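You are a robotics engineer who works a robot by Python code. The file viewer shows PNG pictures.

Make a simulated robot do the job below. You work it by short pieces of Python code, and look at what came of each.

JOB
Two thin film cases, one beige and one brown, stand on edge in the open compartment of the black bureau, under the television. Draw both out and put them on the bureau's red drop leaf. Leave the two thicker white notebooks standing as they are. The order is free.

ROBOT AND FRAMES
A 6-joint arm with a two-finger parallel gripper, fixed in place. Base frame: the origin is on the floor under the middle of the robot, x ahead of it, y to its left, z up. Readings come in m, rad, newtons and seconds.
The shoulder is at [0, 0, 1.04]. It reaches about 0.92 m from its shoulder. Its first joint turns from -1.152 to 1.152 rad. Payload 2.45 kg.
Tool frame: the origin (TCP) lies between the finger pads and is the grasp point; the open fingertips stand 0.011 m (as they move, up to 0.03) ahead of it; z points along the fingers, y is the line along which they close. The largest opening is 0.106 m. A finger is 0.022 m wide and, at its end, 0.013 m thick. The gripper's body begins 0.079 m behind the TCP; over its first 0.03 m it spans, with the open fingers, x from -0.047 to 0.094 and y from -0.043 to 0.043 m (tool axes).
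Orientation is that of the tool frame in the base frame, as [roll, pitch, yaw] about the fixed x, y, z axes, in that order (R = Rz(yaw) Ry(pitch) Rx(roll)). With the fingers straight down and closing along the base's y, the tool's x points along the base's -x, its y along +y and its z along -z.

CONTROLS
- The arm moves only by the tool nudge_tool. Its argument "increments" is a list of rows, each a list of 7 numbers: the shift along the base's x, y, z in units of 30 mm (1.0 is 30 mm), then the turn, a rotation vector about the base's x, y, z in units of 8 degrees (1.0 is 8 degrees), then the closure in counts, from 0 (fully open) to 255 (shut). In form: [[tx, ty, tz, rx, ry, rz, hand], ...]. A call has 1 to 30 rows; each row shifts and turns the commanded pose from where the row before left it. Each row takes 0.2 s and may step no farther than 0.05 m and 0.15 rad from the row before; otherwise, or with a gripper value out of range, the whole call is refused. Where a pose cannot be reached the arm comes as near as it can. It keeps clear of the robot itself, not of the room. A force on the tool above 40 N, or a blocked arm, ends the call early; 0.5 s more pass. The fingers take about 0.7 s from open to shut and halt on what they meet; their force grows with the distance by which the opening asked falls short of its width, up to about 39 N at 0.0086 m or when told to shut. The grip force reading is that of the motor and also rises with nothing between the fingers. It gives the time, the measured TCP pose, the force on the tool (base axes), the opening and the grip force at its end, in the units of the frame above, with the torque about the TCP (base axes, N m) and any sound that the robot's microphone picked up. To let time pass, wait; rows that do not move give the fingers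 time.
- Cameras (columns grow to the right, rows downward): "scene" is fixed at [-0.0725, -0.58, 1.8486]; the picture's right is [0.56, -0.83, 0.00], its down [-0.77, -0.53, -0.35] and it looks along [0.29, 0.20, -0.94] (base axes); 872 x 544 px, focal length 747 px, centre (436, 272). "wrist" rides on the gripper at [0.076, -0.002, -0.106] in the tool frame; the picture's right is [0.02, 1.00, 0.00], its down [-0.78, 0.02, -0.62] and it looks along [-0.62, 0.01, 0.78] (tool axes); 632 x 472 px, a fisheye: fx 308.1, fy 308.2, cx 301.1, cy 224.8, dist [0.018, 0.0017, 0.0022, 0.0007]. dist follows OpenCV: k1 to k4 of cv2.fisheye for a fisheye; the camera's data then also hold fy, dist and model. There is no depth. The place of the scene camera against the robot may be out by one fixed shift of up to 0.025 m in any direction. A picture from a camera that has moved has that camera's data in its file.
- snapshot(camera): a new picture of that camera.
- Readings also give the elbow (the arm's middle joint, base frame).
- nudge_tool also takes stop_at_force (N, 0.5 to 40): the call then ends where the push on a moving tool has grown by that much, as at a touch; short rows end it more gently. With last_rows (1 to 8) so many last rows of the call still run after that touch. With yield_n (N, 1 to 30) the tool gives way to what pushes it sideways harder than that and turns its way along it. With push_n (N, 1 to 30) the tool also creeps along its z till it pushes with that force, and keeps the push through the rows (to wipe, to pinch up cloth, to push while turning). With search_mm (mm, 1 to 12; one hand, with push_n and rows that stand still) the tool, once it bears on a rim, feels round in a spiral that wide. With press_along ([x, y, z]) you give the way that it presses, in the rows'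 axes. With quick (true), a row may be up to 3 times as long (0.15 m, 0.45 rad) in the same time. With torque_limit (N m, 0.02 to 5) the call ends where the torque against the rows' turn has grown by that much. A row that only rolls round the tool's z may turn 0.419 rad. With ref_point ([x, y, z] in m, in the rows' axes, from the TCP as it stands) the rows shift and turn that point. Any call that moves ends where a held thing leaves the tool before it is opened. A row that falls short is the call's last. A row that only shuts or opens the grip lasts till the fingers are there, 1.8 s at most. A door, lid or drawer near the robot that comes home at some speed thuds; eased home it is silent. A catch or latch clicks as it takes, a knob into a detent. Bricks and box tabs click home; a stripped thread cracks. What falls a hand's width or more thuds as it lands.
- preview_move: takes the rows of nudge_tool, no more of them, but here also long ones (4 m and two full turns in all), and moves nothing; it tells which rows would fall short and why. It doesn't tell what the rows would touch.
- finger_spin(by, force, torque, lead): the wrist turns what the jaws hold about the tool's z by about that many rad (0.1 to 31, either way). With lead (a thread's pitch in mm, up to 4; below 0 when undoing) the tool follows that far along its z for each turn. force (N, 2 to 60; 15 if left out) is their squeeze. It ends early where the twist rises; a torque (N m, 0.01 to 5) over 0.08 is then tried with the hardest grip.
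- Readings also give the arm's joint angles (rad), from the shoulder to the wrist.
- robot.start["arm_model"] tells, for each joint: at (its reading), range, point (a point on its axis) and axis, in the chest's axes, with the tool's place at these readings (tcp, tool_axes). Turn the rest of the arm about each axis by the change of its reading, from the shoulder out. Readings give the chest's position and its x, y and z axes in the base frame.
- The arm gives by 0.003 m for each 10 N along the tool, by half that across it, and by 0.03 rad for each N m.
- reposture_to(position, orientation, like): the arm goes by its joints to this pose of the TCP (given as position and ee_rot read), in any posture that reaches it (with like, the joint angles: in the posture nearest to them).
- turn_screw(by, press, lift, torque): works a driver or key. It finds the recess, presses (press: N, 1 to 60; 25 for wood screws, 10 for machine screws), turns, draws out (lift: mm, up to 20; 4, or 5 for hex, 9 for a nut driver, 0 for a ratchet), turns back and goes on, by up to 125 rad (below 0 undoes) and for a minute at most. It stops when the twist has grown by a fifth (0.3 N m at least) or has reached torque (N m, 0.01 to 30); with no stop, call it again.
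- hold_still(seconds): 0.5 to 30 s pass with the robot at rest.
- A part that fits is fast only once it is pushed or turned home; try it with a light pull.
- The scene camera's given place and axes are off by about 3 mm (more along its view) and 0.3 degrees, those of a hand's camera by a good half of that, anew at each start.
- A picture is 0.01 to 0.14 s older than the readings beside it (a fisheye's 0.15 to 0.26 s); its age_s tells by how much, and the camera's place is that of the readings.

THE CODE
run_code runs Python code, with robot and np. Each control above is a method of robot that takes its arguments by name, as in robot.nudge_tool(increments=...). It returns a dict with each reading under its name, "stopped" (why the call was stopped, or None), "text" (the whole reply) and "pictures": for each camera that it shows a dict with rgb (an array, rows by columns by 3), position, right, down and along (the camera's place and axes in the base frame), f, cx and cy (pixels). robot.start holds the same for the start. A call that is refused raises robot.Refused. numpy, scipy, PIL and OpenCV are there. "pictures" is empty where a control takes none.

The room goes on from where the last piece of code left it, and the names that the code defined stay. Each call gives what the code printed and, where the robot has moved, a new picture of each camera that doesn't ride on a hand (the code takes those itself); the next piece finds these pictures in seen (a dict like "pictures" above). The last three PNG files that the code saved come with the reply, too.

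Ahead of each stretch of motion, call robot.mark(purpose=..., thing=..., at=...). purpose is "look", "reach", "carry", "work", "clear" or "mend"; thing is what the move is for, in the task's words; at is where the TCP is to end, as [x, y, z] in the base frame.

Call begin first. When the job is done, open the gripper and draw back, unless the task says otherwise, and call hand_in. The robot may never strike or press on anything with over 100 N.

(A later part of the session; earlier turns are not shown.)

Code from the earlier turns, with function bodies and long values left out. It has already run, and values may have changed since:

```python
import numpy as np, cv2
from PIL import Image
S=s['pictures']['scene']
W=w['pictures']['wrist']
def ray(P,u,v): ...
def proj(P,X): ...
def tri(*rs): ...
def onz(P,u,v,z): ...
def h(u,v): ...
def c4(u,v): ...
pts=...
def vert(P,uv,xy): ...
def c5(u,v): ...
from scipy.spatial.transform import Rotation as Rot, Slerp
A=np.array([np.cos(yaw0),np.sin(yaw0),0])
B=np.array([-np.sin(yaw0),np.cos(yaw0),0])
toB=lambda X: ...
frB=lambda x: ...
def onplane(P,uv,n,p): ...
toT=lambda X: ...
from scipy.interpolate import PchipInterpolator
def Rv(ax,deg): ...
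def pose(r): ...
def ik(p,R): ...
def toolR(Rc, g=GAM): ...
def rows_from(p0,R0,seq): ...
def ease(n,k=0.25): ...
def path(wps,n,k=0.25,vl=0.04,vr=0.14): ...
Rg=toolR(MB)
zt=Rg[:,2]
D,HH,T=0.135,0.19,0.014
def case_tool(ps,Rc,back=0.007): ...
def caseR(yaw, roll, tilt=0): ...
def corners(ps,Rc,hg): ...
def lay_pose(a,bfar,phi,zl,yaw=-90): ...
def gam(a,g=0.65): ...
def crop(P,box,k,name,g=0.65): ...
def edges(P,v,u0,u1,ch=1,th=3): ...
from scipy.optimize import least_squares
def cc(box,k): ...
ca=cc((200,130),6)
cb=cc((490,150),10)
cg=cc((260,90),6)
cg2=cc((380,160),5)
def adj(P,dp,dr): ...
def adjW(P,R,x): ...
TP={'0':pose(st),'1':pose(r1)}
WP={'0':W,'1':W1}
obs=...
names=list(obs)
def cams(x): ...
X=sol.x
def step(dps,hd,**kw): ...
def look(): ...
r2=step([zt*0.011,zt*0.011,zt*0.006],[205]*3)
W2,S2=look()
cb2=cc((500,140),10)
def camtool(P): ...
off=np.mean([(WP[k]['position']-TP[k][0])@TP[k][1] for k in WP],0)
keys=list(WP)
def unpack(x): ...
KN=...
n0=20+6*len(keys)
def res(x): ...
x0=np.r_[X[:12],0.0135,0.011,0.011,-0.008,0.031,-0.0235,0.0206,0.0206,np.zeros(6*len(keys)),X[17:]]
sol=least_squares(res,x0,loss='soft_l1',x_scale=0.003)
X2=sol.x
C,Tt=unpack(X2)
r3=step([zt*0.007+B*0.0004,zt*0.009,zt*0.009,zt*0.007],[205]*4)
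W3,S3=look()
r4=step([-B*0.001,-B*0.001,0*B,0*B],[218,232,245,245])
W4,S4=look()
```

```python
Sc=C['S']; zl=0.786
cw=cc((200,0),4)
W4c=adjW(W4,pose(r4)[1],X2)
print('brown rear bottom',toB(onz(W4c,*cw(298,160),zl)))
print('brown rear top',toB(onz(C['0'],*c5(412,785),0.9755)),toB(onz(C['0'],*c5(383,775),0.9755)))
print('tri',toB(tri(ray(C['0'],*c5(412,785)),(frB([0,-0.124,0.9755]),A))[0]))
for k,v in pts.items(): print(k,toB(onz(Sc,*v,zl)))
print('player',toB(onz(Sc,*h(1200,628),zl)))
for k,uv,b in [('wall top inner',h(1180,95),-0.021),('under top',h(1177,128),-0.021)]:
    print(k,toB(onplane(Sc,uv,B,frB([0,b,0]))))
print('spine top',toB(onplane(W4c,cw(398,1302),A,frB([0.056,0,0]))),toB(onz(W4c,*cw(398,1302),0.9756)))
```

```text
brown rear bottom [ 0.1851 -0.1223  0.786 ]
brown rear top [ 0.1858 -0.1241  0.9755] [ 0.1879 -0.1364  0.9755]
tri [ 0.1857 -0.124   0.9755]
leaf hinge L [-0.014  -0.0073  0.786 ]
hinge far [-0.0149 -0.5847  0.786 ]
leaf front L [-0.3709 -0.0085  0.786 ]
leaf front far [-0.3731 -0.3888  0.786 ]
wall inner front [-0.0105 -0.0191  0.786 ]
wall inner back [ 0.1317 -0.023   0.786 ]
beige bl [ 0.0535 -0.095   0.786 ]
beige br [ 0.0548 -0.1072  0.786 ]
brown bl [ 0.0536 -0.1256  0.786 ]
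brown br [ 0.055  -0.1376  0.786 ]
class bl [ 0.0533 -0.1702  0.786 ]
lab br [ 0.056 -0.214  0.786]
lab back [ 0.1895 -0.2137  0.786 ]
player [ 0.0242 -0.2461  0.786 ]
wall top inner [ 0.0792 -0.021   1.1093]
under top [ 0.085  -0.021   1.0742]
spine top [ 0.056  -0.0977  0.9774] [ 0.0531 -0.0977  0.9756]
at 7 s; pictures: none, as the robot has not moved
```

```python
D=0.133; BACK=0.012; HG=0.120
def boxd(P,lo,hi):
    lo=np.array(lo);hi=np.array(hi); q=np.maximum(lo-P,P-hi)
    return np.linalg.norm(np.maximum(q,0),axis=1)+np.minimum(q.max(1),0)
def wall(P):
    q=np.stack([(-0.014+(P[:,2]-0.786)*0.288-P[:,0])*0.96,np.maximum(-0.023-P[:,1],P[:,1]+0.002),P[:,2]-1.13],1)
    return np.linalg.norm(np.maximum(q,0),axis=1)+np.minimum(q.max(1),0)
OBS={'brown':lambda P:boxd(P,[.053,-.139,.78],[.19,-.123,.977]),'notes':lambda P:boxd(P,[.053,-.216,.78],[.22,-.168,.992]),
'player':lambda P:boxd(P,[.018,-.8,.78],[.3,-.243,.98]),'top':lambda P:boxd(P,[.075,-.9,1.07],[.4,0,1.6]),'wall':wall,'leaf':lambda P:boxd(P,[-.372,-.9,.7],[.4,-.005,zl])}
def grid(xs,ys,zs): return np.array(np.meshgrid(xs,ys,zs)).reshape(3,-1).T
def hand_pts(wd):
    e=0.0296 if wd<0.045 else 0.0296-(0.0296-0.011)*((wd-0.03)/0.076)**2
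    hw=wd/2; L=[]
    for s in(1,-1):
        L+= [grid([-.011,0,.011],[s*hw,s*(hw+.013)],[e,e-.012,e-.025]),grid([-.014,.014],[s*(hw+.02)],[e-.033,e-.05,e-.065])]
    L+=[grid([-.047,0,.03],[-.043,0,.043],[-.079,-.11,-.15]),grid([.06,.094],[-.02,.02],[-.085,-.125]),grid([-.035,.035],[-.035,.035],[-.19,-.226,-.255])]
    return np.vstack(L)
def case_pts(hg): return grid(np.linspace(0,D,8),[-T/2,T/2],np.linspace(-hg,HH-hg,11))
def check(seq,wd,held=True,hg=HG,obs_=None):
    for i,(p,R,hd) in enumerate(seq):
        w_=wd if wd else max(0.014,0.106*(1-hd/255))
        Ph=toB(p+hand_pts(w_)@R.T); s=f'{i:2d} {np.round(toB(p),3)} q{np.round(ik(p,R),2)} hand '
        O_=obs_ or OBS
        s+=' '.join(f'{k}:{f(Ph).min()*1000:.0f}' for k,f in O_.items() if f(Ph).min()<0.04)
        if held:
            Rc=R@toolR(np.eye(3)).T; Pc=toB(p+BACK*R[:,2]+case_pts(hg)@Rc.T)
            s+=' | case '+' '.join(f'{k}:{f(Pc).min()*1000:.0f}' for k,f in O_.items() if f(Pc).min()<0.06)
        print(s)
def cpath(wps,ts,n,hd,k=0.2):
    wps=np.array(wps,float); s=np.clip(ease(n,k),0,1)*ts[-1]; V=PchipInterpolator(ts,wps)(s)
    return [(*case_tool(frB(v[:3]),caseR(*v[3:]),BACK),hd) for v in V]
pg=0.5*(pose(r4)[0]+W4['position']-pose(r4)[1]@off); sp=toB(pg+BACK*zt); print(sp)
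PHI=18
lay1=toB(lay_pose(-0.145,-0.42,PHI,zl+0.010)[0]); print(lay1)
wps=[[*sp,0,0,0],[0.033,-0.097,0.918,0,0,0.5],[-0.02,-0.083,0.942,-2,0,6],[-0.08,-0.068,0.962,-9,0,13],[-0.125,-0.08,0.958,-33,14,16],[-0.143,-0.17,0.922,-68,52,18],[*lay1,-90,90,PHI]]
seq=cpath(wps,[0,1.3,3.7,6.3,10,16,22],26,245)
check(seq,0.014)
rows=rows_from(pg,Rg,seq); print(robot.preview_move(increments=rows)['text'])
```

```text
[ 0.0555 -0.0991  0.9068]
[-0.145  -0.2957  0.8438]
 0 [ 0.041 -0.099  0.914] q[ 1.01  0.75  2.69  0.83  0.68 -0.96] hand brown:4 | case brown:17 leaf:3
 1 [ 0.034 -0.098  0.918] q[ 1.02  0.72  2.7   0.84  0.69 -0.96] hand brown:5 | case brown:18 leaf:6
 2 [ 0.022 -0.097  0.923] q[ 1.03  0.69  2.7   0.84  0.7  -0.97] hand brown:6 | case brown:19 leaf:11
 3 [ 0.005 -0.093  0.931] q[ 1.04  0.62  2.7   0.81  0.71 -0.95] hand brown:19 | case brown:22 leaf:16
 4 [-0.017 -0.087  0.942] q[ 1.04  0.52  2.67  0.75  0.73 -0.89] hand  | case brown:26 wall:57 leaf:21
 5 [-0.039 -0.08   0.952] q[ 1.04  0.42  2.64  0.67  0.75 -0.83] hand  | case brown:29 wall:52 leaf:24
 6 [-0.064 -0.072  0.962] q[ 1.03  0.3   2.59  0.57  0.75 -0.73] hand  | case brown:31 wall:48 leaf:28
 7 [-0.085 -0.067  0.969] q[ 1.02  0.2   2.55  0.47  0.75 -0.61] hand  | case brown:28 wall:48 leaf:30
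 8 [-0.101 -0.067  0.969] q[ 0.99  0.14  2.54  0.34  0.73 -0.46] hand  | case brown:20 wall:59 leaf:27
 9 [-0.115 -0.068  0.969] q[ 0.93  0.1   2.54  0.1   0.7  -0.23] hand  | case brown:26 notes:52 leaf:25
10 [-0.126 -0.07   0.967] q[ 0.85  0.08  2.54 -0.2   0.72  0.06] hand  | case brown:34 notes:49 leaf:23
11 [-0.132 -0.074  0.966] q[ 0.78  0.09  2.55 -0.44  0.79  0.28] hand  | case brown:43 notes:51 leaf:22
12 [-0.136 -0.081  0.963] q[ 0.72  0.14  2.56 -0.61  0.89  0.42] hand  | case brown:54 notes:52 leaf:21
13 [-0.139 -0.092  0.958] q[ 0.69  0.21  2.58 -0.73  1.01  0.48] hand  | case notes:60 leaf:19
14 [-0.141 -0.107  0.952] q[ 0.67  0.29  2.6  -0.82  1.12  0.5 ] hand  | case player:52 leaf:18
15 [-0.142 -0.123  0.945] q[ 0.67  0.39  2.62 -0.89  1.22  0.48] hand  | case player:44 leaf:18
16 [-0.143 -0.141  0.937] q[ 0.68  0.48  2.63 -0.95  1.31  0.44] hand  | case player:47 leaf:18
17 [-0.143 -0.159  0.929] q[ 0.7   0.58  2.64 -1.    1.39  0.38] hand  | case player:54 leaf:19
18 [-0.142 -0.176  0.919] q[ 0.72  0.67  2.64 -1.05  1.45  0.32] hand  | case player:60 leaf:20
19 [-0.142 -0.195  0.908] q[ 0.75  0.77  2.64 -1.1   1.5   0.25] hand  | case leaf:20
20 [-0.141 -0.215  0.895] q[ 0.78  0.87  2.64 -1.14  1.55  0.16] hand  | case leaf:19
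21 [-0.141 -0.237  0.881] q[ 0.81  0.97  2.63 -1.19  1.58  0.08] hand  | case leaf:17
22 [-0.141 -0.255  0.869] q[ 0.84  1.05  2.62 -1.23  1.6   0.  ] hand wall:37 | case leaf:15
23 [-0.14  -0.269  0.858] q[ 0.86  1.12  2.61 -1.26  1.61 -0.06] hand wall:37 | case leaf:13
24 [-0.14  -0.28   0.851] q[ 0.88  1.16  2.6  -1.28  1.61 -0.1 ] hand leaf:36 | case leaf:11
25 [-0.14  -0.285  0.847] q[ 0.88  1.19  2.59 -1.29  1.61 -0.12] hand leaf:32 | case leaf:10
every row is in reach
at 7 s; pictures: scene
```

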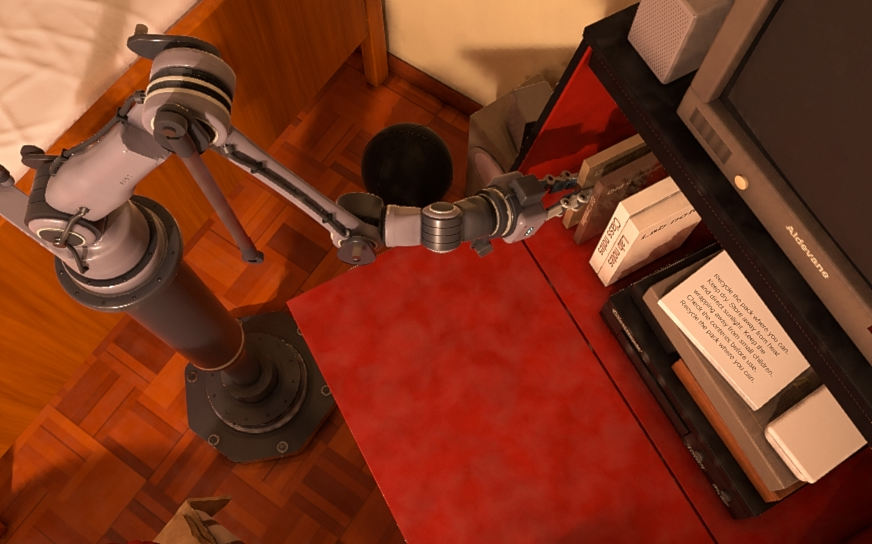

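```python
wpsA=[[*sp,0,0,0],[0.033,-0.097,0.917,0,0,0.5],[-0.025,-0.083,0.938,-1.5,0,5],[-0.10,-0.066,0.957,-8,0,12]]
seqA=cpath(wpsA,[0,1.3,3.9,7.2],10,245,k=0.3)
check(seqA,0.014)
rows=rows_from(pg,Rg,seqA); pv=robot.preview_move(increments=rows)['text']; print(pv)
assert 'every row' in pv
robot.mark(purpose='carry',thing='beige film case',at=[float(x) for x in case_tool(*lay_pose(-0.145,-0.42,PHI,zl),BACK)[0]])
r5=robot.nudge_tool(increments=rows,); print(r5['text'])
W5,S5=look()
print(toB(pose(r5)[0]),toB(seqA[-1][0]))
def draw(P,p,R,name,box=None,k=2,hg=HG):
    Rc=R@toolR(np.eye(3)).T; c=corners(p+BACK*R[:,2],Rc,hg); uv=proj(P,c)
    box=box or (0,0,P['rgb'].shape[1],P['rgb'].shape[0])
    im=np.array(Image.fromarray(gam(P['rgb'],0.8)).crop(box).resize(((box[2]-box[0])*k,(box[3]-box[1])*k),Image.BICUBIC))
    for u,v in uv: cv2.circle(im,(int((u+.5-box[0])*k),int((v+.5-box[1])*k)),4,(0,255,255),1)
    Image.fromarray(im).save(name)
draw(adj(S5,X2[:3],X2[3:6]),*pose(r5),'b.png',(400,120,680,340),4)
draw(W5,*pose(r5),'a.png')
```

```text
0 [ 0.04  -0.099  0.914] q[ 1.01  0.75  2.69  0.83  0.68 -0.96] hand brown:4 | case brown:17 leaf:3
 1 [ 0.03  -0.098  0.919] q[ 1.02  0.71  2.7   0.84  0.69 -0.96] hand brown:5 | case brown:18 leaf:7
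 2 [ 0.013 -0.095  0.926] q[ 1.04  0.66  2.71  0.83  0.71 -0.96] hand brown:12 | case brown:20 leaf:13
 3 [-0.008 -0.09   0.934] q[ 1.05  0.59  2.71  0.8   0.72 -0.94] hand brown:32 | case brown:24 leaf:17
 4 [-0.029 -0.084  0.942] q[ 1.05  0.51  2.7   0.75  0.74 -0.91] hand  | case brown:28 wall:55 leaf:20
 5 [-0.049 -0.079  0.948] q[ 1.06  0.43  2.69  0.71  0.75 -0.87] hand  | case brown:31 wall:51 leaf:22
 6 [-0.069 -0.074  0.954] q[ 1.06  0.35  2.67  0.66  0.76 -0.81] hand  | case brown:32 wall:49 leaf:24
 7 [-0.09  -0.069  0.96 ] q[ 1.06  0.26  2.64  0.59  0.76 -0.75] hand  | case brown:32 wall:48 leaf:25
 8 [-0.103 -0.066  0.963] q[ 1.06  0.2   2.62  0.54  0.76 -0.69] hand  | case brown:32 wall:49 leaf:26
 9 [-0.109 -0.065  0.964] q[ 1.05  0.17  2.6   0.52  0.76 -0.67] hand  | case brown:34 wall:49 leaf:26
every row is in reach
time: 8.9
position: [0.2967, -0.3651, 0.9628]
ee_rot: [3.142, 0.928, 2.534]
contact_force: [0.6, -0.6, -0.5]
wrist_torque: [0.03, 0.05, -0.03]
grip_width: 0.014
grasp_force: 38.0
joint angles: [1.058, 0.175, 0.0, 2.613, 0.525, 0.766, -0.679]
elbow: [0.0266, -0.0469, 1.3474]
joints allow a turn about the tool's z of: [3.665, -2.269]
chest position: [0.0002, -0.0004, 1.0399]
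chest axes: [[1.0, 0.0, 0.0], [0.0, 1.0, 0.0], [0.0, 0.0, 1.0]]
[-0.1086 -0.0643  0.9628] [-0.1095 -0.0647  0.9642]
at 9 s; pictures: scene, b.png, a.png
```

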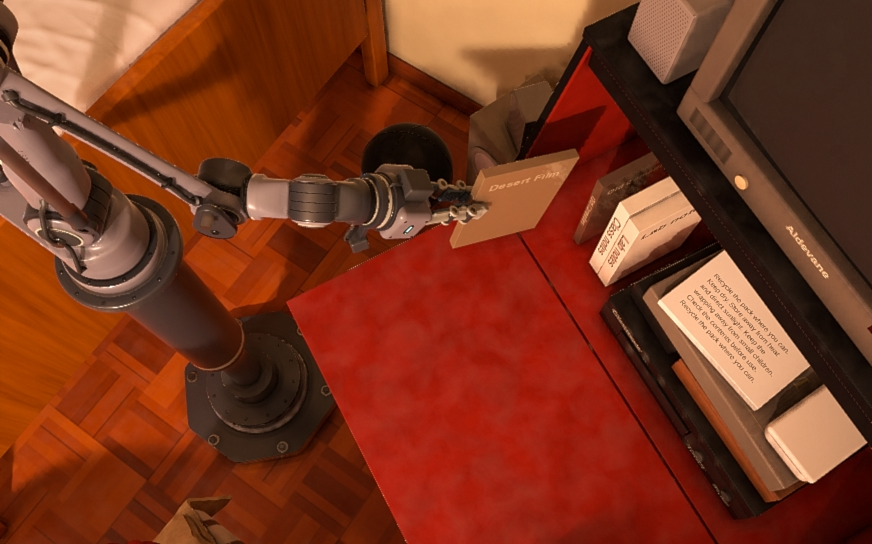

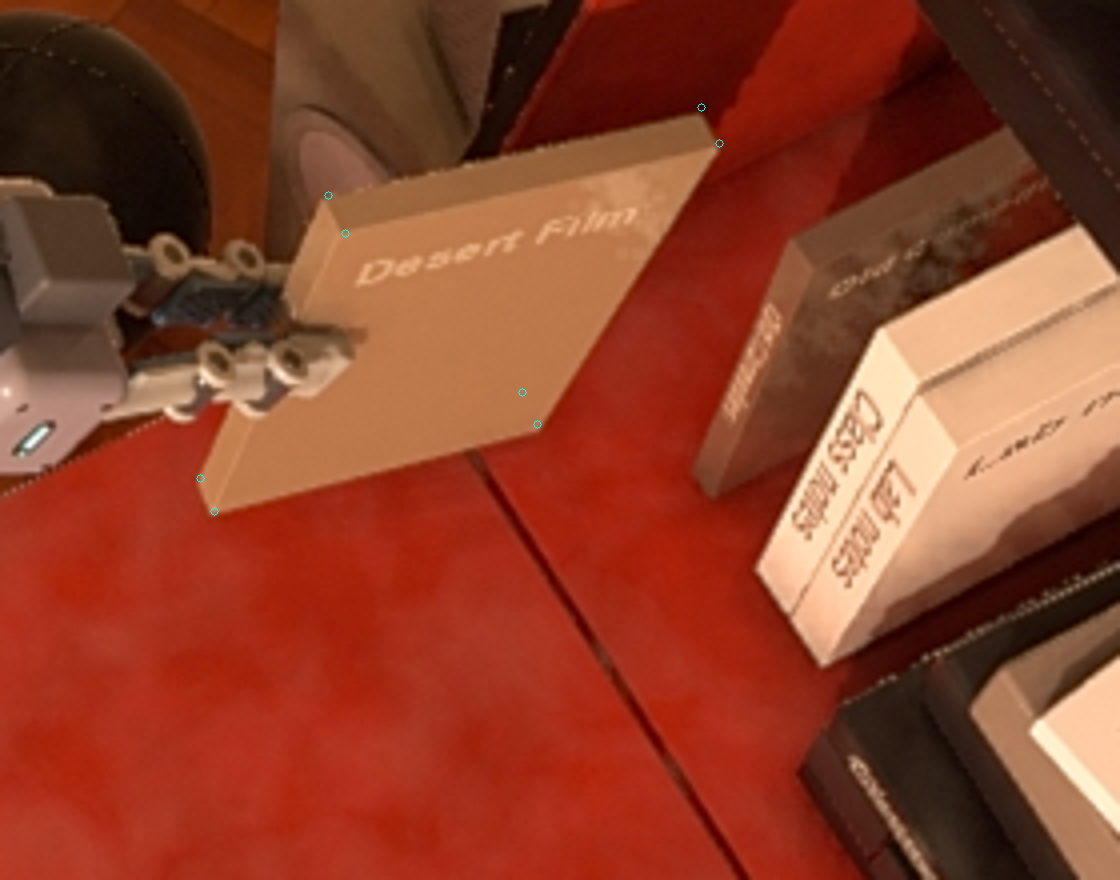

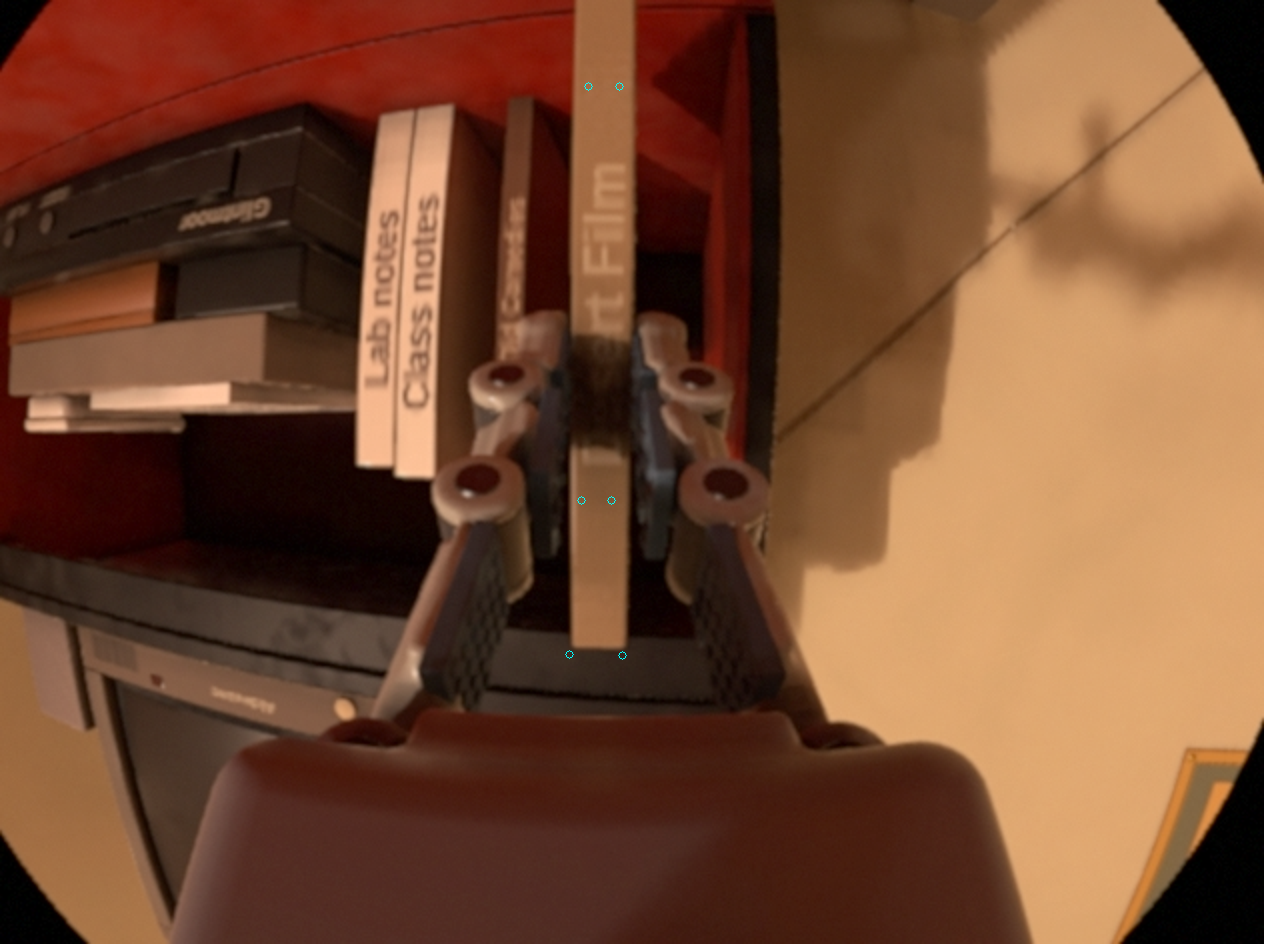

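```python
W5c=adjW(W5,pose(r5)[1],X2)
for a_,b_ in [(h(453,103),c4(435,812)),(h(380,114),c4(505,905)),(h(532,97),c4(372,716))]:
    print(toB(tri(ray(W5c,*a_),ray(Sc,*b_))[0]))
lay1=toB(lay_pose(-0.15,-0.42,PHI,zl+0.009)[0])
wpsB=[wpsA[-1],[-0.132,-0.08,0.955,-33,14,16],[-0.149,-0.17,0.922,-68,52,18],[*lay1,-90,90,PHI]]
seqB=cpath(wpsB,[0,3.8,9.8,15.8],19,245)
check(seqB,0.014)
rows=rows_from(*seqA[-1][:2],seqB); pv=robot.preview_move(increments=rows)['text']; print(pv)
assert 'every row' in pv
r6=robot.nudge_tool(increments=rows); print(r6['text'])
W6,S6=look()
print(toB(pose(r6)[0]),toB(seqB[-1][0]),np.degrees(Rot.from_matrix(pose(r6)[1]@seqB[-1][1].T).as_rotvec()))
draw(adj(S6,X2[:3],X2[3:6]),*pose(r6),'b.png',(360,220,680,520),4)
draw(W6,*pose(r6),'a.png')
```

```text
[ 0.0537 -0.1702  0.7837]
[ 0.0551 -0.2152  0.7838]
[ 0.0541 -0.1252  0.7849]
 0 [-0.112 -0.064  0.964] q[ 1.04  0.15  2.6   0.46  0.74 -0.6 ] hand  | case brown:32 wall:54 leaf:25
 1 [-0.118 -0.064  0.964] q[ 1.    0.12  2.6   0.33  0.71 -0.47] hand  | case brown:31 leaf:24
 2 [-0.125 -0.066  0.964] q[ 0.94  0.09  2.59  0.12  0.68 -0.26] hand  | case brown:35 notes:60 leaf:22
 3 [-0.132 -0.069  0.964] q[ 0.87  0.07  2.58 -0.15  0.7   0.  ] hand  | case brown:39 notes:56 leaf:20
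 4 [-0.138 -0.073  0.963] q[ 0.8   0.08  2.57 -0.38  0.76  0.22] hand  | case brown:48 notes:57 leaf:19
 5 [-0.141 -0.079  0.962] q[ 0.74  0.12  2.58 -0.56  0.86  0.38] hand  | case brown:57 notes:58 leaf:19
 6 [-0.144 -0.088  0.958] q[ 0.7   0.18  2.59 -0.69  0.97  0.46] hand  | case leaf:18
 7 [-0.146 -0.102  0.953] q[ 0.68  0.25  2.61 -0.79  1.08  0.49] hand  | case player:59 leaf:17
 8 [-0.148 -0.118  0.947] q[ 0.68  0.35  2.63 -0.87  1.18  0.49] hand  | case player:51 leaf:17
 9 [-0.149 -0.135  0.94 ] q[ 0.68  0.44  2.64 -0.93  1.28  0.45] hand  | case player:51 leaf:17
10 [-0.149 -0.152  0.932] q[ 0.7   0.53  2.65 -0.98  1.36  0.4 ] hand  | case player:58 leaf:19
11 [-0.148 -0.169  0.924] q[ 0.72  0.62  2.65 -1.03  1.42  0.34] hand  | case leaf:20
12 [-0.148 -0.187  0.914] q[ 0.74  0.72  2.66 -1.08  1.48  0.28] hand  | case leaf:20
13 [-0.147 -0.207  0.902] q[ 0.77  0.82  2.66 -1.12  1.53  0.2 ] hand  | case leaf:20
14 [-0.146 -0.227  0.888] q[ 0.8   0.91  2.65 -1.17  1.56  0.12] hand  | case leaf:18
15 [-0.146 -0.248  0.873] q[ 0.83  1.02  2.64 -1.21  1.59  0.03] hand  | case leaf:15
16 [-0.145 -0.266  0.86 ] q[ 0.86  1.1   2.63 -1.25  1.6  -0.05] hand wall:40 | case leaf:12
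17 [-0.145 -0.279  0.851] q[ 0.88  1.16  2.62 -1.27  1.61 -0.1 ] hand leaf:36 | case leaf:10
18 [-0.145 -0.285  0.846] q[ 0.89  1.18  2.61 -1.29  1.61 -0.13] hand leaf:31 | case leaf:9
every row is in reach
time: 12.1
position: [0.2089, -0.4441, 0.9208]
ee_rot: [-2.128, 0.34, 2.361]
contact_force: [0.1, 0.2, 0.7]
wrist_torque: [0.02, -0.01, 0.02]
grip_width: 0.0034
grasp_force: 0.1
joint angles: [0.726, 0.653, 0.0, 2.66, -1.044, 1.442, 0.319]
elbow: [0.145, -0.1256, 1.2872]
joints allow a turn about the tool's z of: [2.618, -3.316]
chest position: [0.0002, -0.0004, 1.0399]
chest axes: [[1.0, 0.0, 0.0], [0.0, 1.0, 0.0], [0.0, 0.0, 1.0]]
stopped in row 14: the held thing left the tool; the commanded pose is now the measured one
[-0.1508 -0.1747  0.9208] [-0.1449 -0.2853  0.8461] [ -9.4485 -29.5632   7.7712]
at 12 s; pictures: scene, b.png, a.png
```

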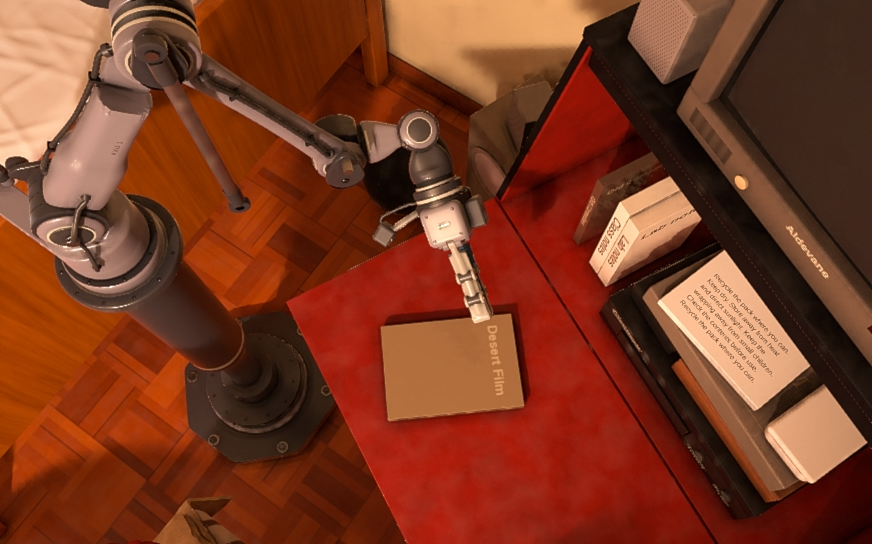

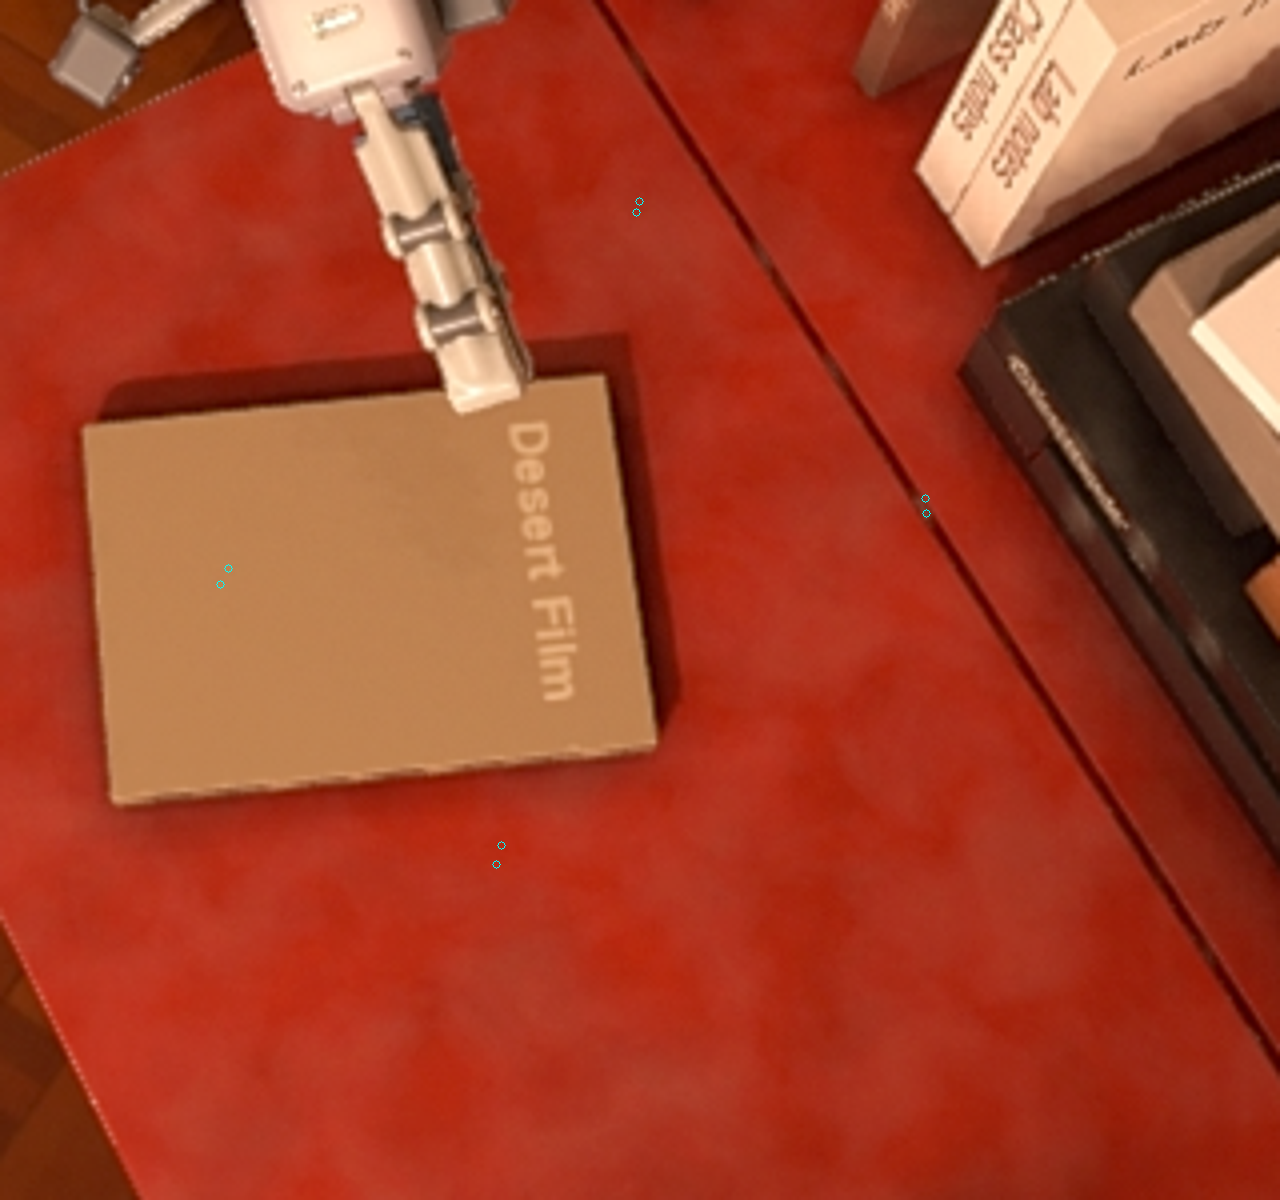

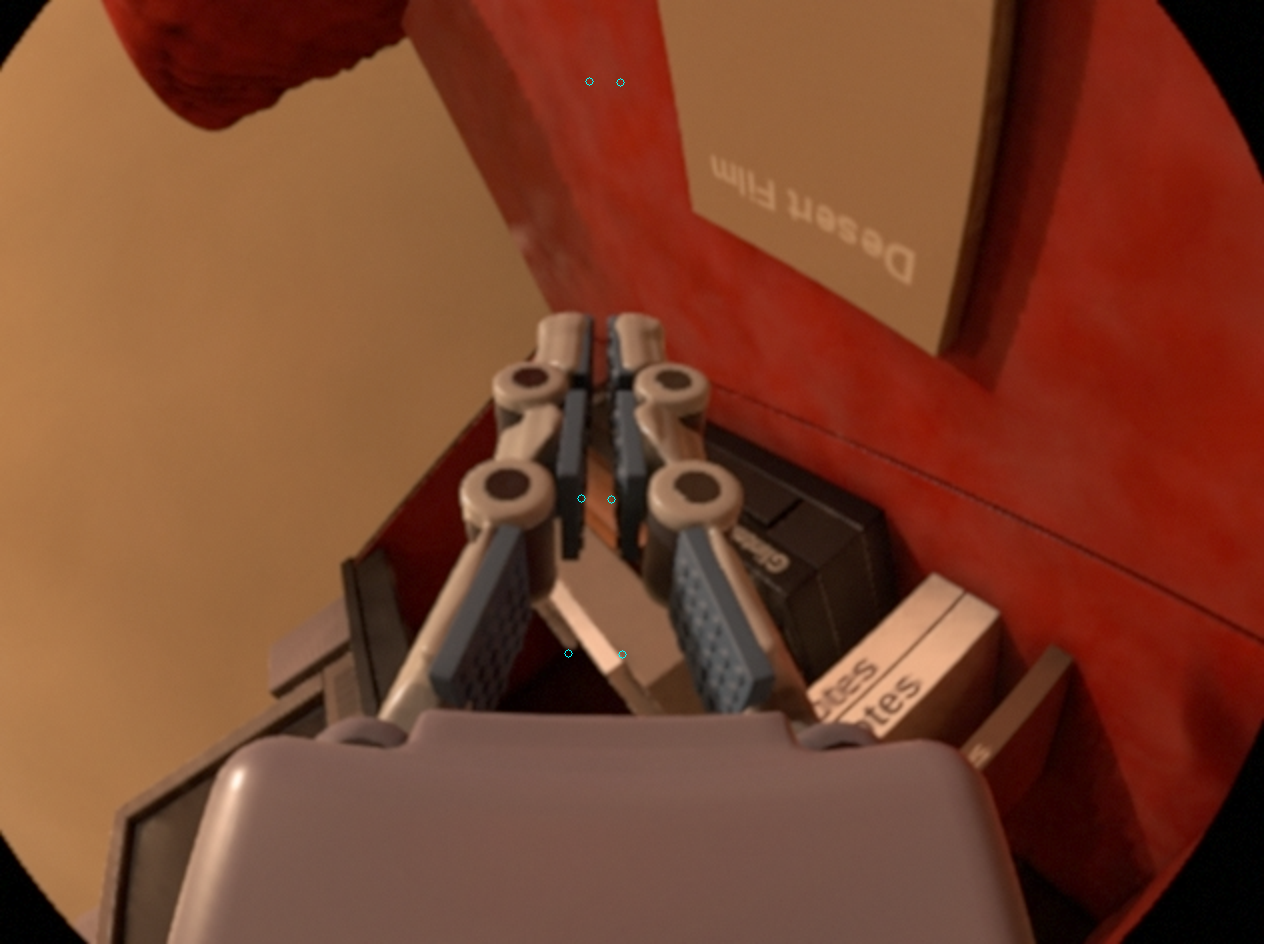

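```python
zl=0.785
cs=cc((360,220),4)
S6c=adj(S6,X2[:3],X2[3:6])
bg=[toB(onz(S6c,*cs(*uv),zl+0.014)) for uv in [(83,428),(605,376),(657,741),(112,797)]]
for i in range(4): print(bg[i],np.linalg.norm(bg[i]-bg[i-1]))
W6c=adjW(W6,pose(r6)[1],X2)
print(toB(tri(ray(W6c,*h(936,354)),ray(S6c,*cs(605,376)))[0]),toB(tri(ray(W6c,*h(693,210)),ray(S6c,*cs(657,741)))[0]))
print('leaf far edge',[toB(onz(W6c,*h(*uv),zl)) for uv in [(408,38),(500,205),(548,305)]])
d=np.abs(S6['rgb'].astype(int)-S['rgb'].astype(int)).max(2)
Image.fromarray(np.clip(d*4,0,255).astype('uint8')).resize((1308,816)).save('d.png')
S7=robot.snapshot(camera='scene')['pictures']['scene']
print(np.abs(S7['rgb'].astype(int)-S6['rgb'].astype(int))[300:430,370:540].mean())
```

```text
[-0.268  -0.1129  0.799 ] 0.13293682195093506
[-0.0932 -0.1863  0.799 ] 0.18962946879216655
[-0.145  -0.3089  0.799 ] 0.13314448422905542
[-0.3196 -0.2354  0.799 ] 0.18944871062450175
[-0.0922 -0.1859  0.8007] [-0.144  -0.3089  0.8014]
leaf far edge [array([-0.3488, -0.6846,  0.785 ]), array([-0.1519, -0.6722,  0.785 ]), array([-0.0305, -0.6872,  0.785 ])]
0.8093665158371041
at 12 s; pictures: d.png
```

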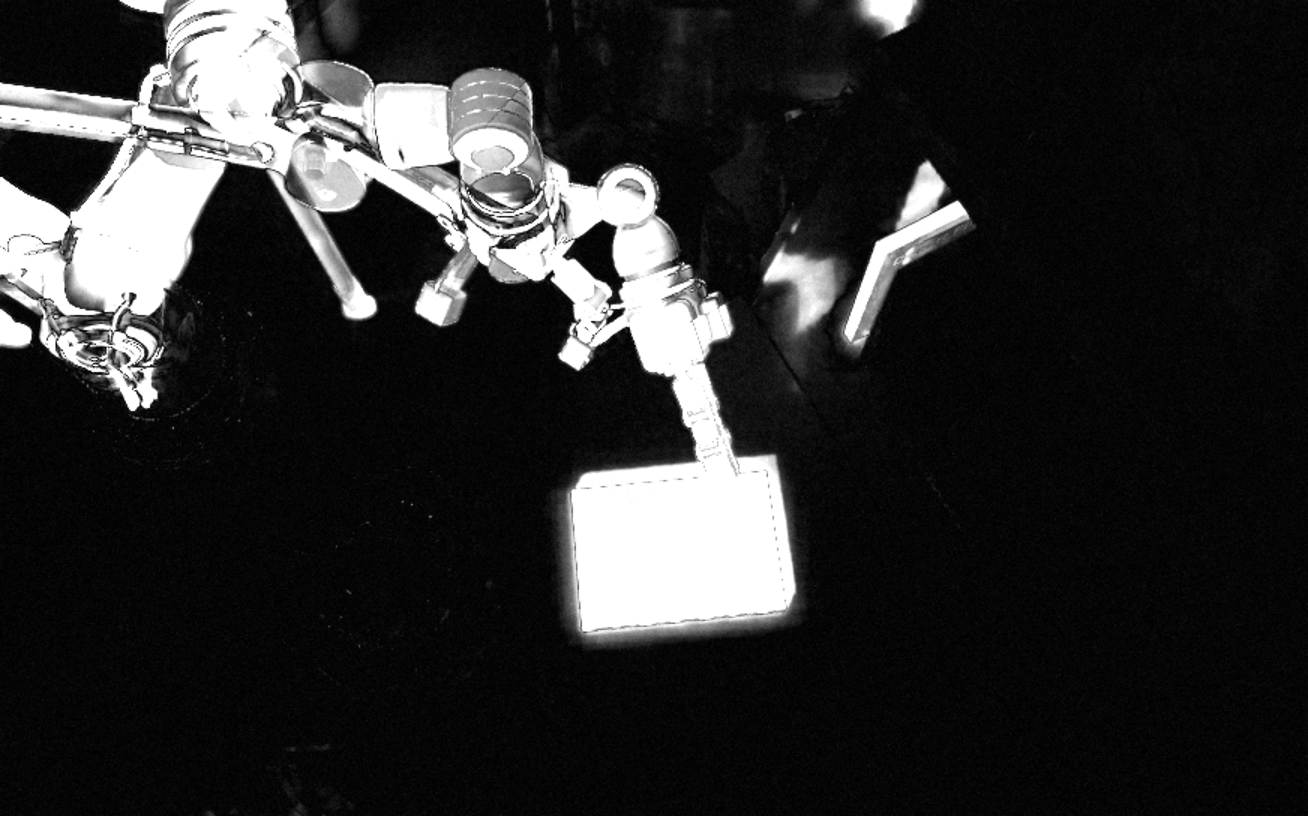

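```python
bo=bg[0][:2]; e1=(bg[1]-bg[0])[:2]; e1/=np.linalg.norm(e1); e2=np.array([e1[1],-e1[0]])
def beige(P):
    Q=np.stack([(P[:,:2]-bo)@e1,(P[:,:2]-bo)@e2,P[:,2]],1); return boxd(Q,[0,0,.7],[.19,.133,zl+0.015])
OBS2={k:v for k,v in OBS.items() if k!='brown'}; OBS2['beige']=beige
OBS2['player']=lambda P:np.minimum(boxd(P,[.018,-.8,.78],[.3,-.243,.87]),boxd(P,[.035,-.8,.78],[.3,-.25,.98]))
BACK=-0.015
spB=frB([0.0552,-0.131,0.906]); gB=spB-BACK*zt; preB=spB-0.046*zt
p6=0.5*(pose(r6)[0]+W6['position']-pose(r6)[1]@off); R6=pose(r6)[1]
Rm=Slerp([0,1],Rot.from_matrix([R6,Rg]))
seq=path([(p6,R6,245),(frB([-0.085,-0.150,0.94]),Rm(0.55).as_matrix(),215),(frB([-0.02,-0.133,0.937]),Rm(0.92).as_matrix(),200),(preB,Rg,200)],15)
check(seq,0.022,False,obs_={**OBS2,'brown':OBS['brown']})
rowsP=rows_from(p6,R6,seq); print(robot.preview_move(increments=rowsP)['text'])
print('grasp',ik(gB,Rg))
def tip_e(wd):
    y=wd/2-0.014; return 0.011+np.sqrt(0.05**2-y*y)-np.sqrt(0.05**2-0.039**2)
def rel_pose(a,bfar,yaw,phi,psi,s,wd):
    # lower pad touches the case's near lower edge, s behind the fingertip (along the tool)
    Rc=caseR(yaw,90,phi); E=frB([a,bfar,zl])-Rc[:,0]*D
    R=toolR(caseR(yaw,90,psi)); return E-R[:,2]*(tip_e(wd)-s)-R[:,1]*wd/2,R
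for a,bf,yaw in [(-0.115,-0.485,-90),(-0.125,-0.485,-90),(-0.105,-0.485,-85),(-0.14,-0.48,-95)]:
    print(a,bf,yaw)
    L=[(*case_tool(*lay_pose(a,bf,25,zl,yaw),BACK),221)]
    for phi,psi,s,wd in [(22,42,0.03,0.05),(13,48,0.02,0.06),(7,55,0.002,0.06)]:
        L.append((*rel_pose(a,bf,yaw,phi,psi,s,wd),255*(1-wd/0.106)))
    check(L,None,False,obs_=OBS2)
    c=toB(corners(*lay_pose(a,bf,0,zl,yaw),HG)); print(c.min(0),c.max(0),beige(toB(lay_pose(a,bf,0,zl,yaw)[0]+case_pts(HG)@caseR(yaw,90,0).T)).min())
```

```text
0 [-0.148 -0.174  0.923] q[ 0.73  0.63  2.65 -1.02  1.41  0.32] hand 
 1 [-0.144 -0.172  0.925] q[ 0.74  0.59  2.64 -0.98  1.35  0.32] hand 
 2 [-0.137 -0.169  0.929] q[ 0.75  0.53  2.63 -0.92  1.26  0.3 ] hand 
 3 [-0.128 -0.166  0.932] q[ 0.78  0.47  2.61 -0.84  1.15  0.27] hand 
 4 [-0.119 -0.162  0.935] q[ 0.81  0.42  2.6  -0.74  1.03  0.22] hand 
 5 [-0.108 -0.158  0.938] q[ 0.85  0.39  2.59 -0.63  0.92  0.15] hand 
 6 [-0.097 -0.154  0.939] q[ 0.89  0.37  2.59 -0.48  0.82  0.05] hand 
 7 [-0.086 -0.15   0.94 ] q[ 0.93  0.37  2.6  -0.3   0.74 -0.09] hand 
 8 [-0.074 -0.146  0.94 ] q[ 0.98  0.38  2.61 -0.09  0.68 -0.27] hand 
 9 [-0.062 -0.143  0.94 ] q[ 1.03  0.41  2.63  0.16  0.65 -0.48] hand 
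10 [-0.049 -0.139  0.939] q[ 1.07  0.46  2.65  0.41  0.65 -0.69] hand 
11 [-0.032 -0.136  0.938] q[ 1.1   0.53  2.67  0.63  0.69 -0.86] hand 
12 [-0.015 -0.132  0.936] q[ 1.11  0.59  2.67  0.78  0.72 -0.97] hand notes:39 brown:36
13 [ 0.003 -0.131  0.929] q[ 1.11  0.66  2.67  0.86  0.74 -1.03] hand notes:22 brown:18
14 [ 0.014 -0.131  0.925] q[ 1.11  0.7   2.67  0.9   0.75 -1.05] hand notes:15 brown:9
every row is in reach
grasp [ 1.0398  0.8527  2.6229  0.8557  0.7004 -0.9846]
-0.115 -0.485 -90
 0 [-0.121 -0.38   0.842] q[ 1.03  1.28  2.35 -1.18  1.5  -0.23] hand notes:35 player:33 leaf:25
 1 [-0.116 -0.379  0.852] q[ 1.07  1.2   2.18 -0.92  1.54 -0.39] hand notes:29 player:35 leaf:19
 2 [-0.112 -0.373  0.84 ] q[ 1.08  1.22  2.14 -0.83  1.57 -0.44] hand notes:26 player:31 leaf:5 beige:33
 3 [-0.104 -0.365  0.837] q[ 1.09  1.24  2.07 -0.73  1.62 -0.49] hand notes:18 player:26 leaf:4 beige:35
[-0.235 -0.485  0.785] [-0.045 -0.352  0.799] 0.043152450751524615
-0.125 -0.485 -90
 0 [-0.131 -0.38   0.842] q[ 1.04  1.26  2.38 -1.18  1.49 -0.23] hand leaf:25 beige:39
 1 [-0.126 -0.379  0.852] q[ 1.08  1.17  2.21 -0.92  1.53 -0.39] hand notes:39 leaf:19
 2 [-0.122 -0.373  0.84 ] q[ 1.09  1.19  2.17 -0.83  1.57 -0.44] hand notes:36 player:38 leaf:5 beige:27
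 3 [-0.114 -0.365  0.837] q[ 1.09  1.21  2.1  -0.73  1.61 -0.5 ] hand notes:28 player:32 leaf:4 beige:28
[-0.245 -0.485  0.785] [-0.055 -0.352  0.799] 0.04331358512383492
-0.105 -0.485 -85
 0 [-0.12  -0.381  0.842] q[ 1.03  1.24  2.41 -1.17  1.41 -0.26] hand leaf:25
 1 [-0.115 -0.38   0.852] q[ 1.07  1.15  2.23 -0.92  1.47 -0.44] hand leaf:19
 2 [-0.112 -0.374  0.84 ] q[ 1.08  1.17  2.2  -0.83  1.51 -0.5 ] hand player:38 leaf:5 beige:32
 3 [-0.105 -0.364  0.837] q[ 1.08  1.19  2.13 -0.73  1.56 -0.56] hand notes:32 player:34 leaf:4 beige:32
[-0.2361 -0.4955  0.785 ] [-0.0353 -0.3464  0.799 ] 0.04570859546280277
-0.14 -0.48 -95
 0 [-0.137 -0.375  0.842] q[ 1.04  1.28  2.34 -1.18  1.57 -0.19] hand notes:33 player:34 leaf:25 beige:39
 1 [-0.131 -0.375  0.852] q[ 1.08  1.2   2.18 -0.92  1.6  -0.34] hand notes:29 player:38 leaf:19 beige:38
 2 [-0.127 -0.369  0.84 ] q[ 1.09  1.22  2.14 -0.83  1.63 -0.38] hand notes:26 player:32 leaf:5 beige:23
 3 [-0.119 -0.361  0.837] q[ 1.1   1.23  2.07 -0.73  1.67 -0.43] hand notes:20 player:21 leaf:4 beige:24
[-0.2595 -0.4861  0.785 ] [-0.0587 -0.337   0.799 ] 0.03736701536473963
at 12 s; pictures: scene
```

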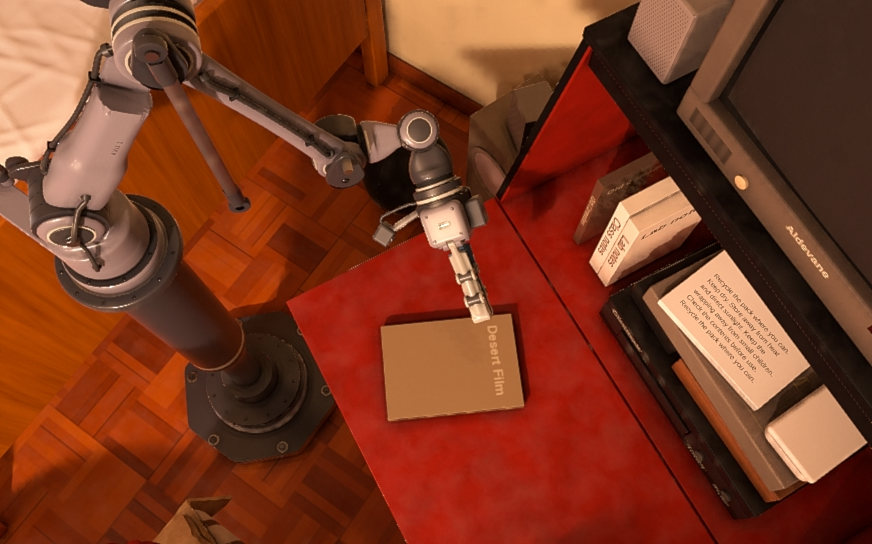

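```python
robot.mark(purpose='reach',thing='brown film case',at=[float(x) for x in gB])
r7=robot.nudge_tool(increments=rowsP); print(r7['text'])
W7,S7=look()
def est(r,Wp): return 0.5*(pose(r)[0]+Wp['position']-pose(r)[1]@off)
print(toB(est(r7,W7)),toB(preB),np.degrees(Rot.from_matrix(pose(r7)[1]@Rg.T).as_rotvec()))
crop(W7,(180,0,420,330),4,'a.png'); crop(S7,(520,150,660,290),8,'b.png')
W7c=adjW(W7,pose(r7)[1],X2); print(toB(W7c['position']))
for v in (25,45,100,140,225):
    es=edges(W7,v,200,335,th=4)
    print(v,[(float(u),float(g),round(float(toB(onplane(W7c,(u,v),A,frB([0.0552,0,0])))[1]),4)) for u,g in es])
```

```text
time: 15.5
position: [0.3749, -0.4788, 0.9237]
ee_rot: [3.12, 1.138, 2.654]
contact_force: [-0.3, 0.0, -0.9]
wrist_torque: [0.03, -0.01, 0.07]
grip_width: 0.0225
grasp_force: 0.1
joint angles: [1.112, 0.707, 0.0, 2.674, 0.916, 0.761, -1.054]
elbow: [0.0938, -0.1815, 1.2784]
joints allow a turn about the tool's z of: [4.014, -1.92]
chest position: [0.0002, -0.0004, 1.0399]
chest axes: [[1.0, 0.0, 0.0], [0.0, 1.0, 0.0], [0.0, 0.0, 1.0]]
[ 0.0128 -0.1302  0.9247] [ 0.0135 -0.131   0.9254] [ 0.3683 -0.4203  0.2852]
[-0.1181 -0.1321  0.9019]
25 [(235.3, -39.2, -0.1683), (290.28, 12.8, -0.1367), (314.93, -12.5, -0.1228)]
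45 [(234.2, -40.9, -0.1684), (290.05, 14.2, -0.1367), (314.74, -11.9, -0.1228)]
100 [(209.07, -15.6, -0.1824), (224.56, 16.3, -0.1733), (232.27, -39.4, -0.1688), (288.35, 14.2, -0.1373), (299.15, 10.1, -0.1313), (304.43, -8.3, -0.1284), (309.22, -10.3, -0.1258), (314.05, -12.1, -0.1231)]
140 [(207.43, -9.8, -0.1834), (225.8, 6.2, -0.1725), (231.91, -42.8, -0.169), (296.56, 8.7, -0.1326), (299.99, -7.1, -0.1307), (306.19, 7.6, -0.1272), (309.74, -7.7, -0.1253), (313.88, -7.4, -0.123)]
225 [(205.48, -21.7, -0.1866), (210.57, 22.8, -0.1834), (220.71, -25.8, -0.1771), (225.94, -8.7, -0.1739), (233.78, -11.7, -0.1692), (240.17, -4.8, -0.1653), (287.36, 15.0, -0.1377), (311.57, -12.4, -0.1236), (325.99, 13.6, -0.1152), (329.68, -7.8, -0.1131)]
at 15 s; pictures: scene, a.png, b.png
```

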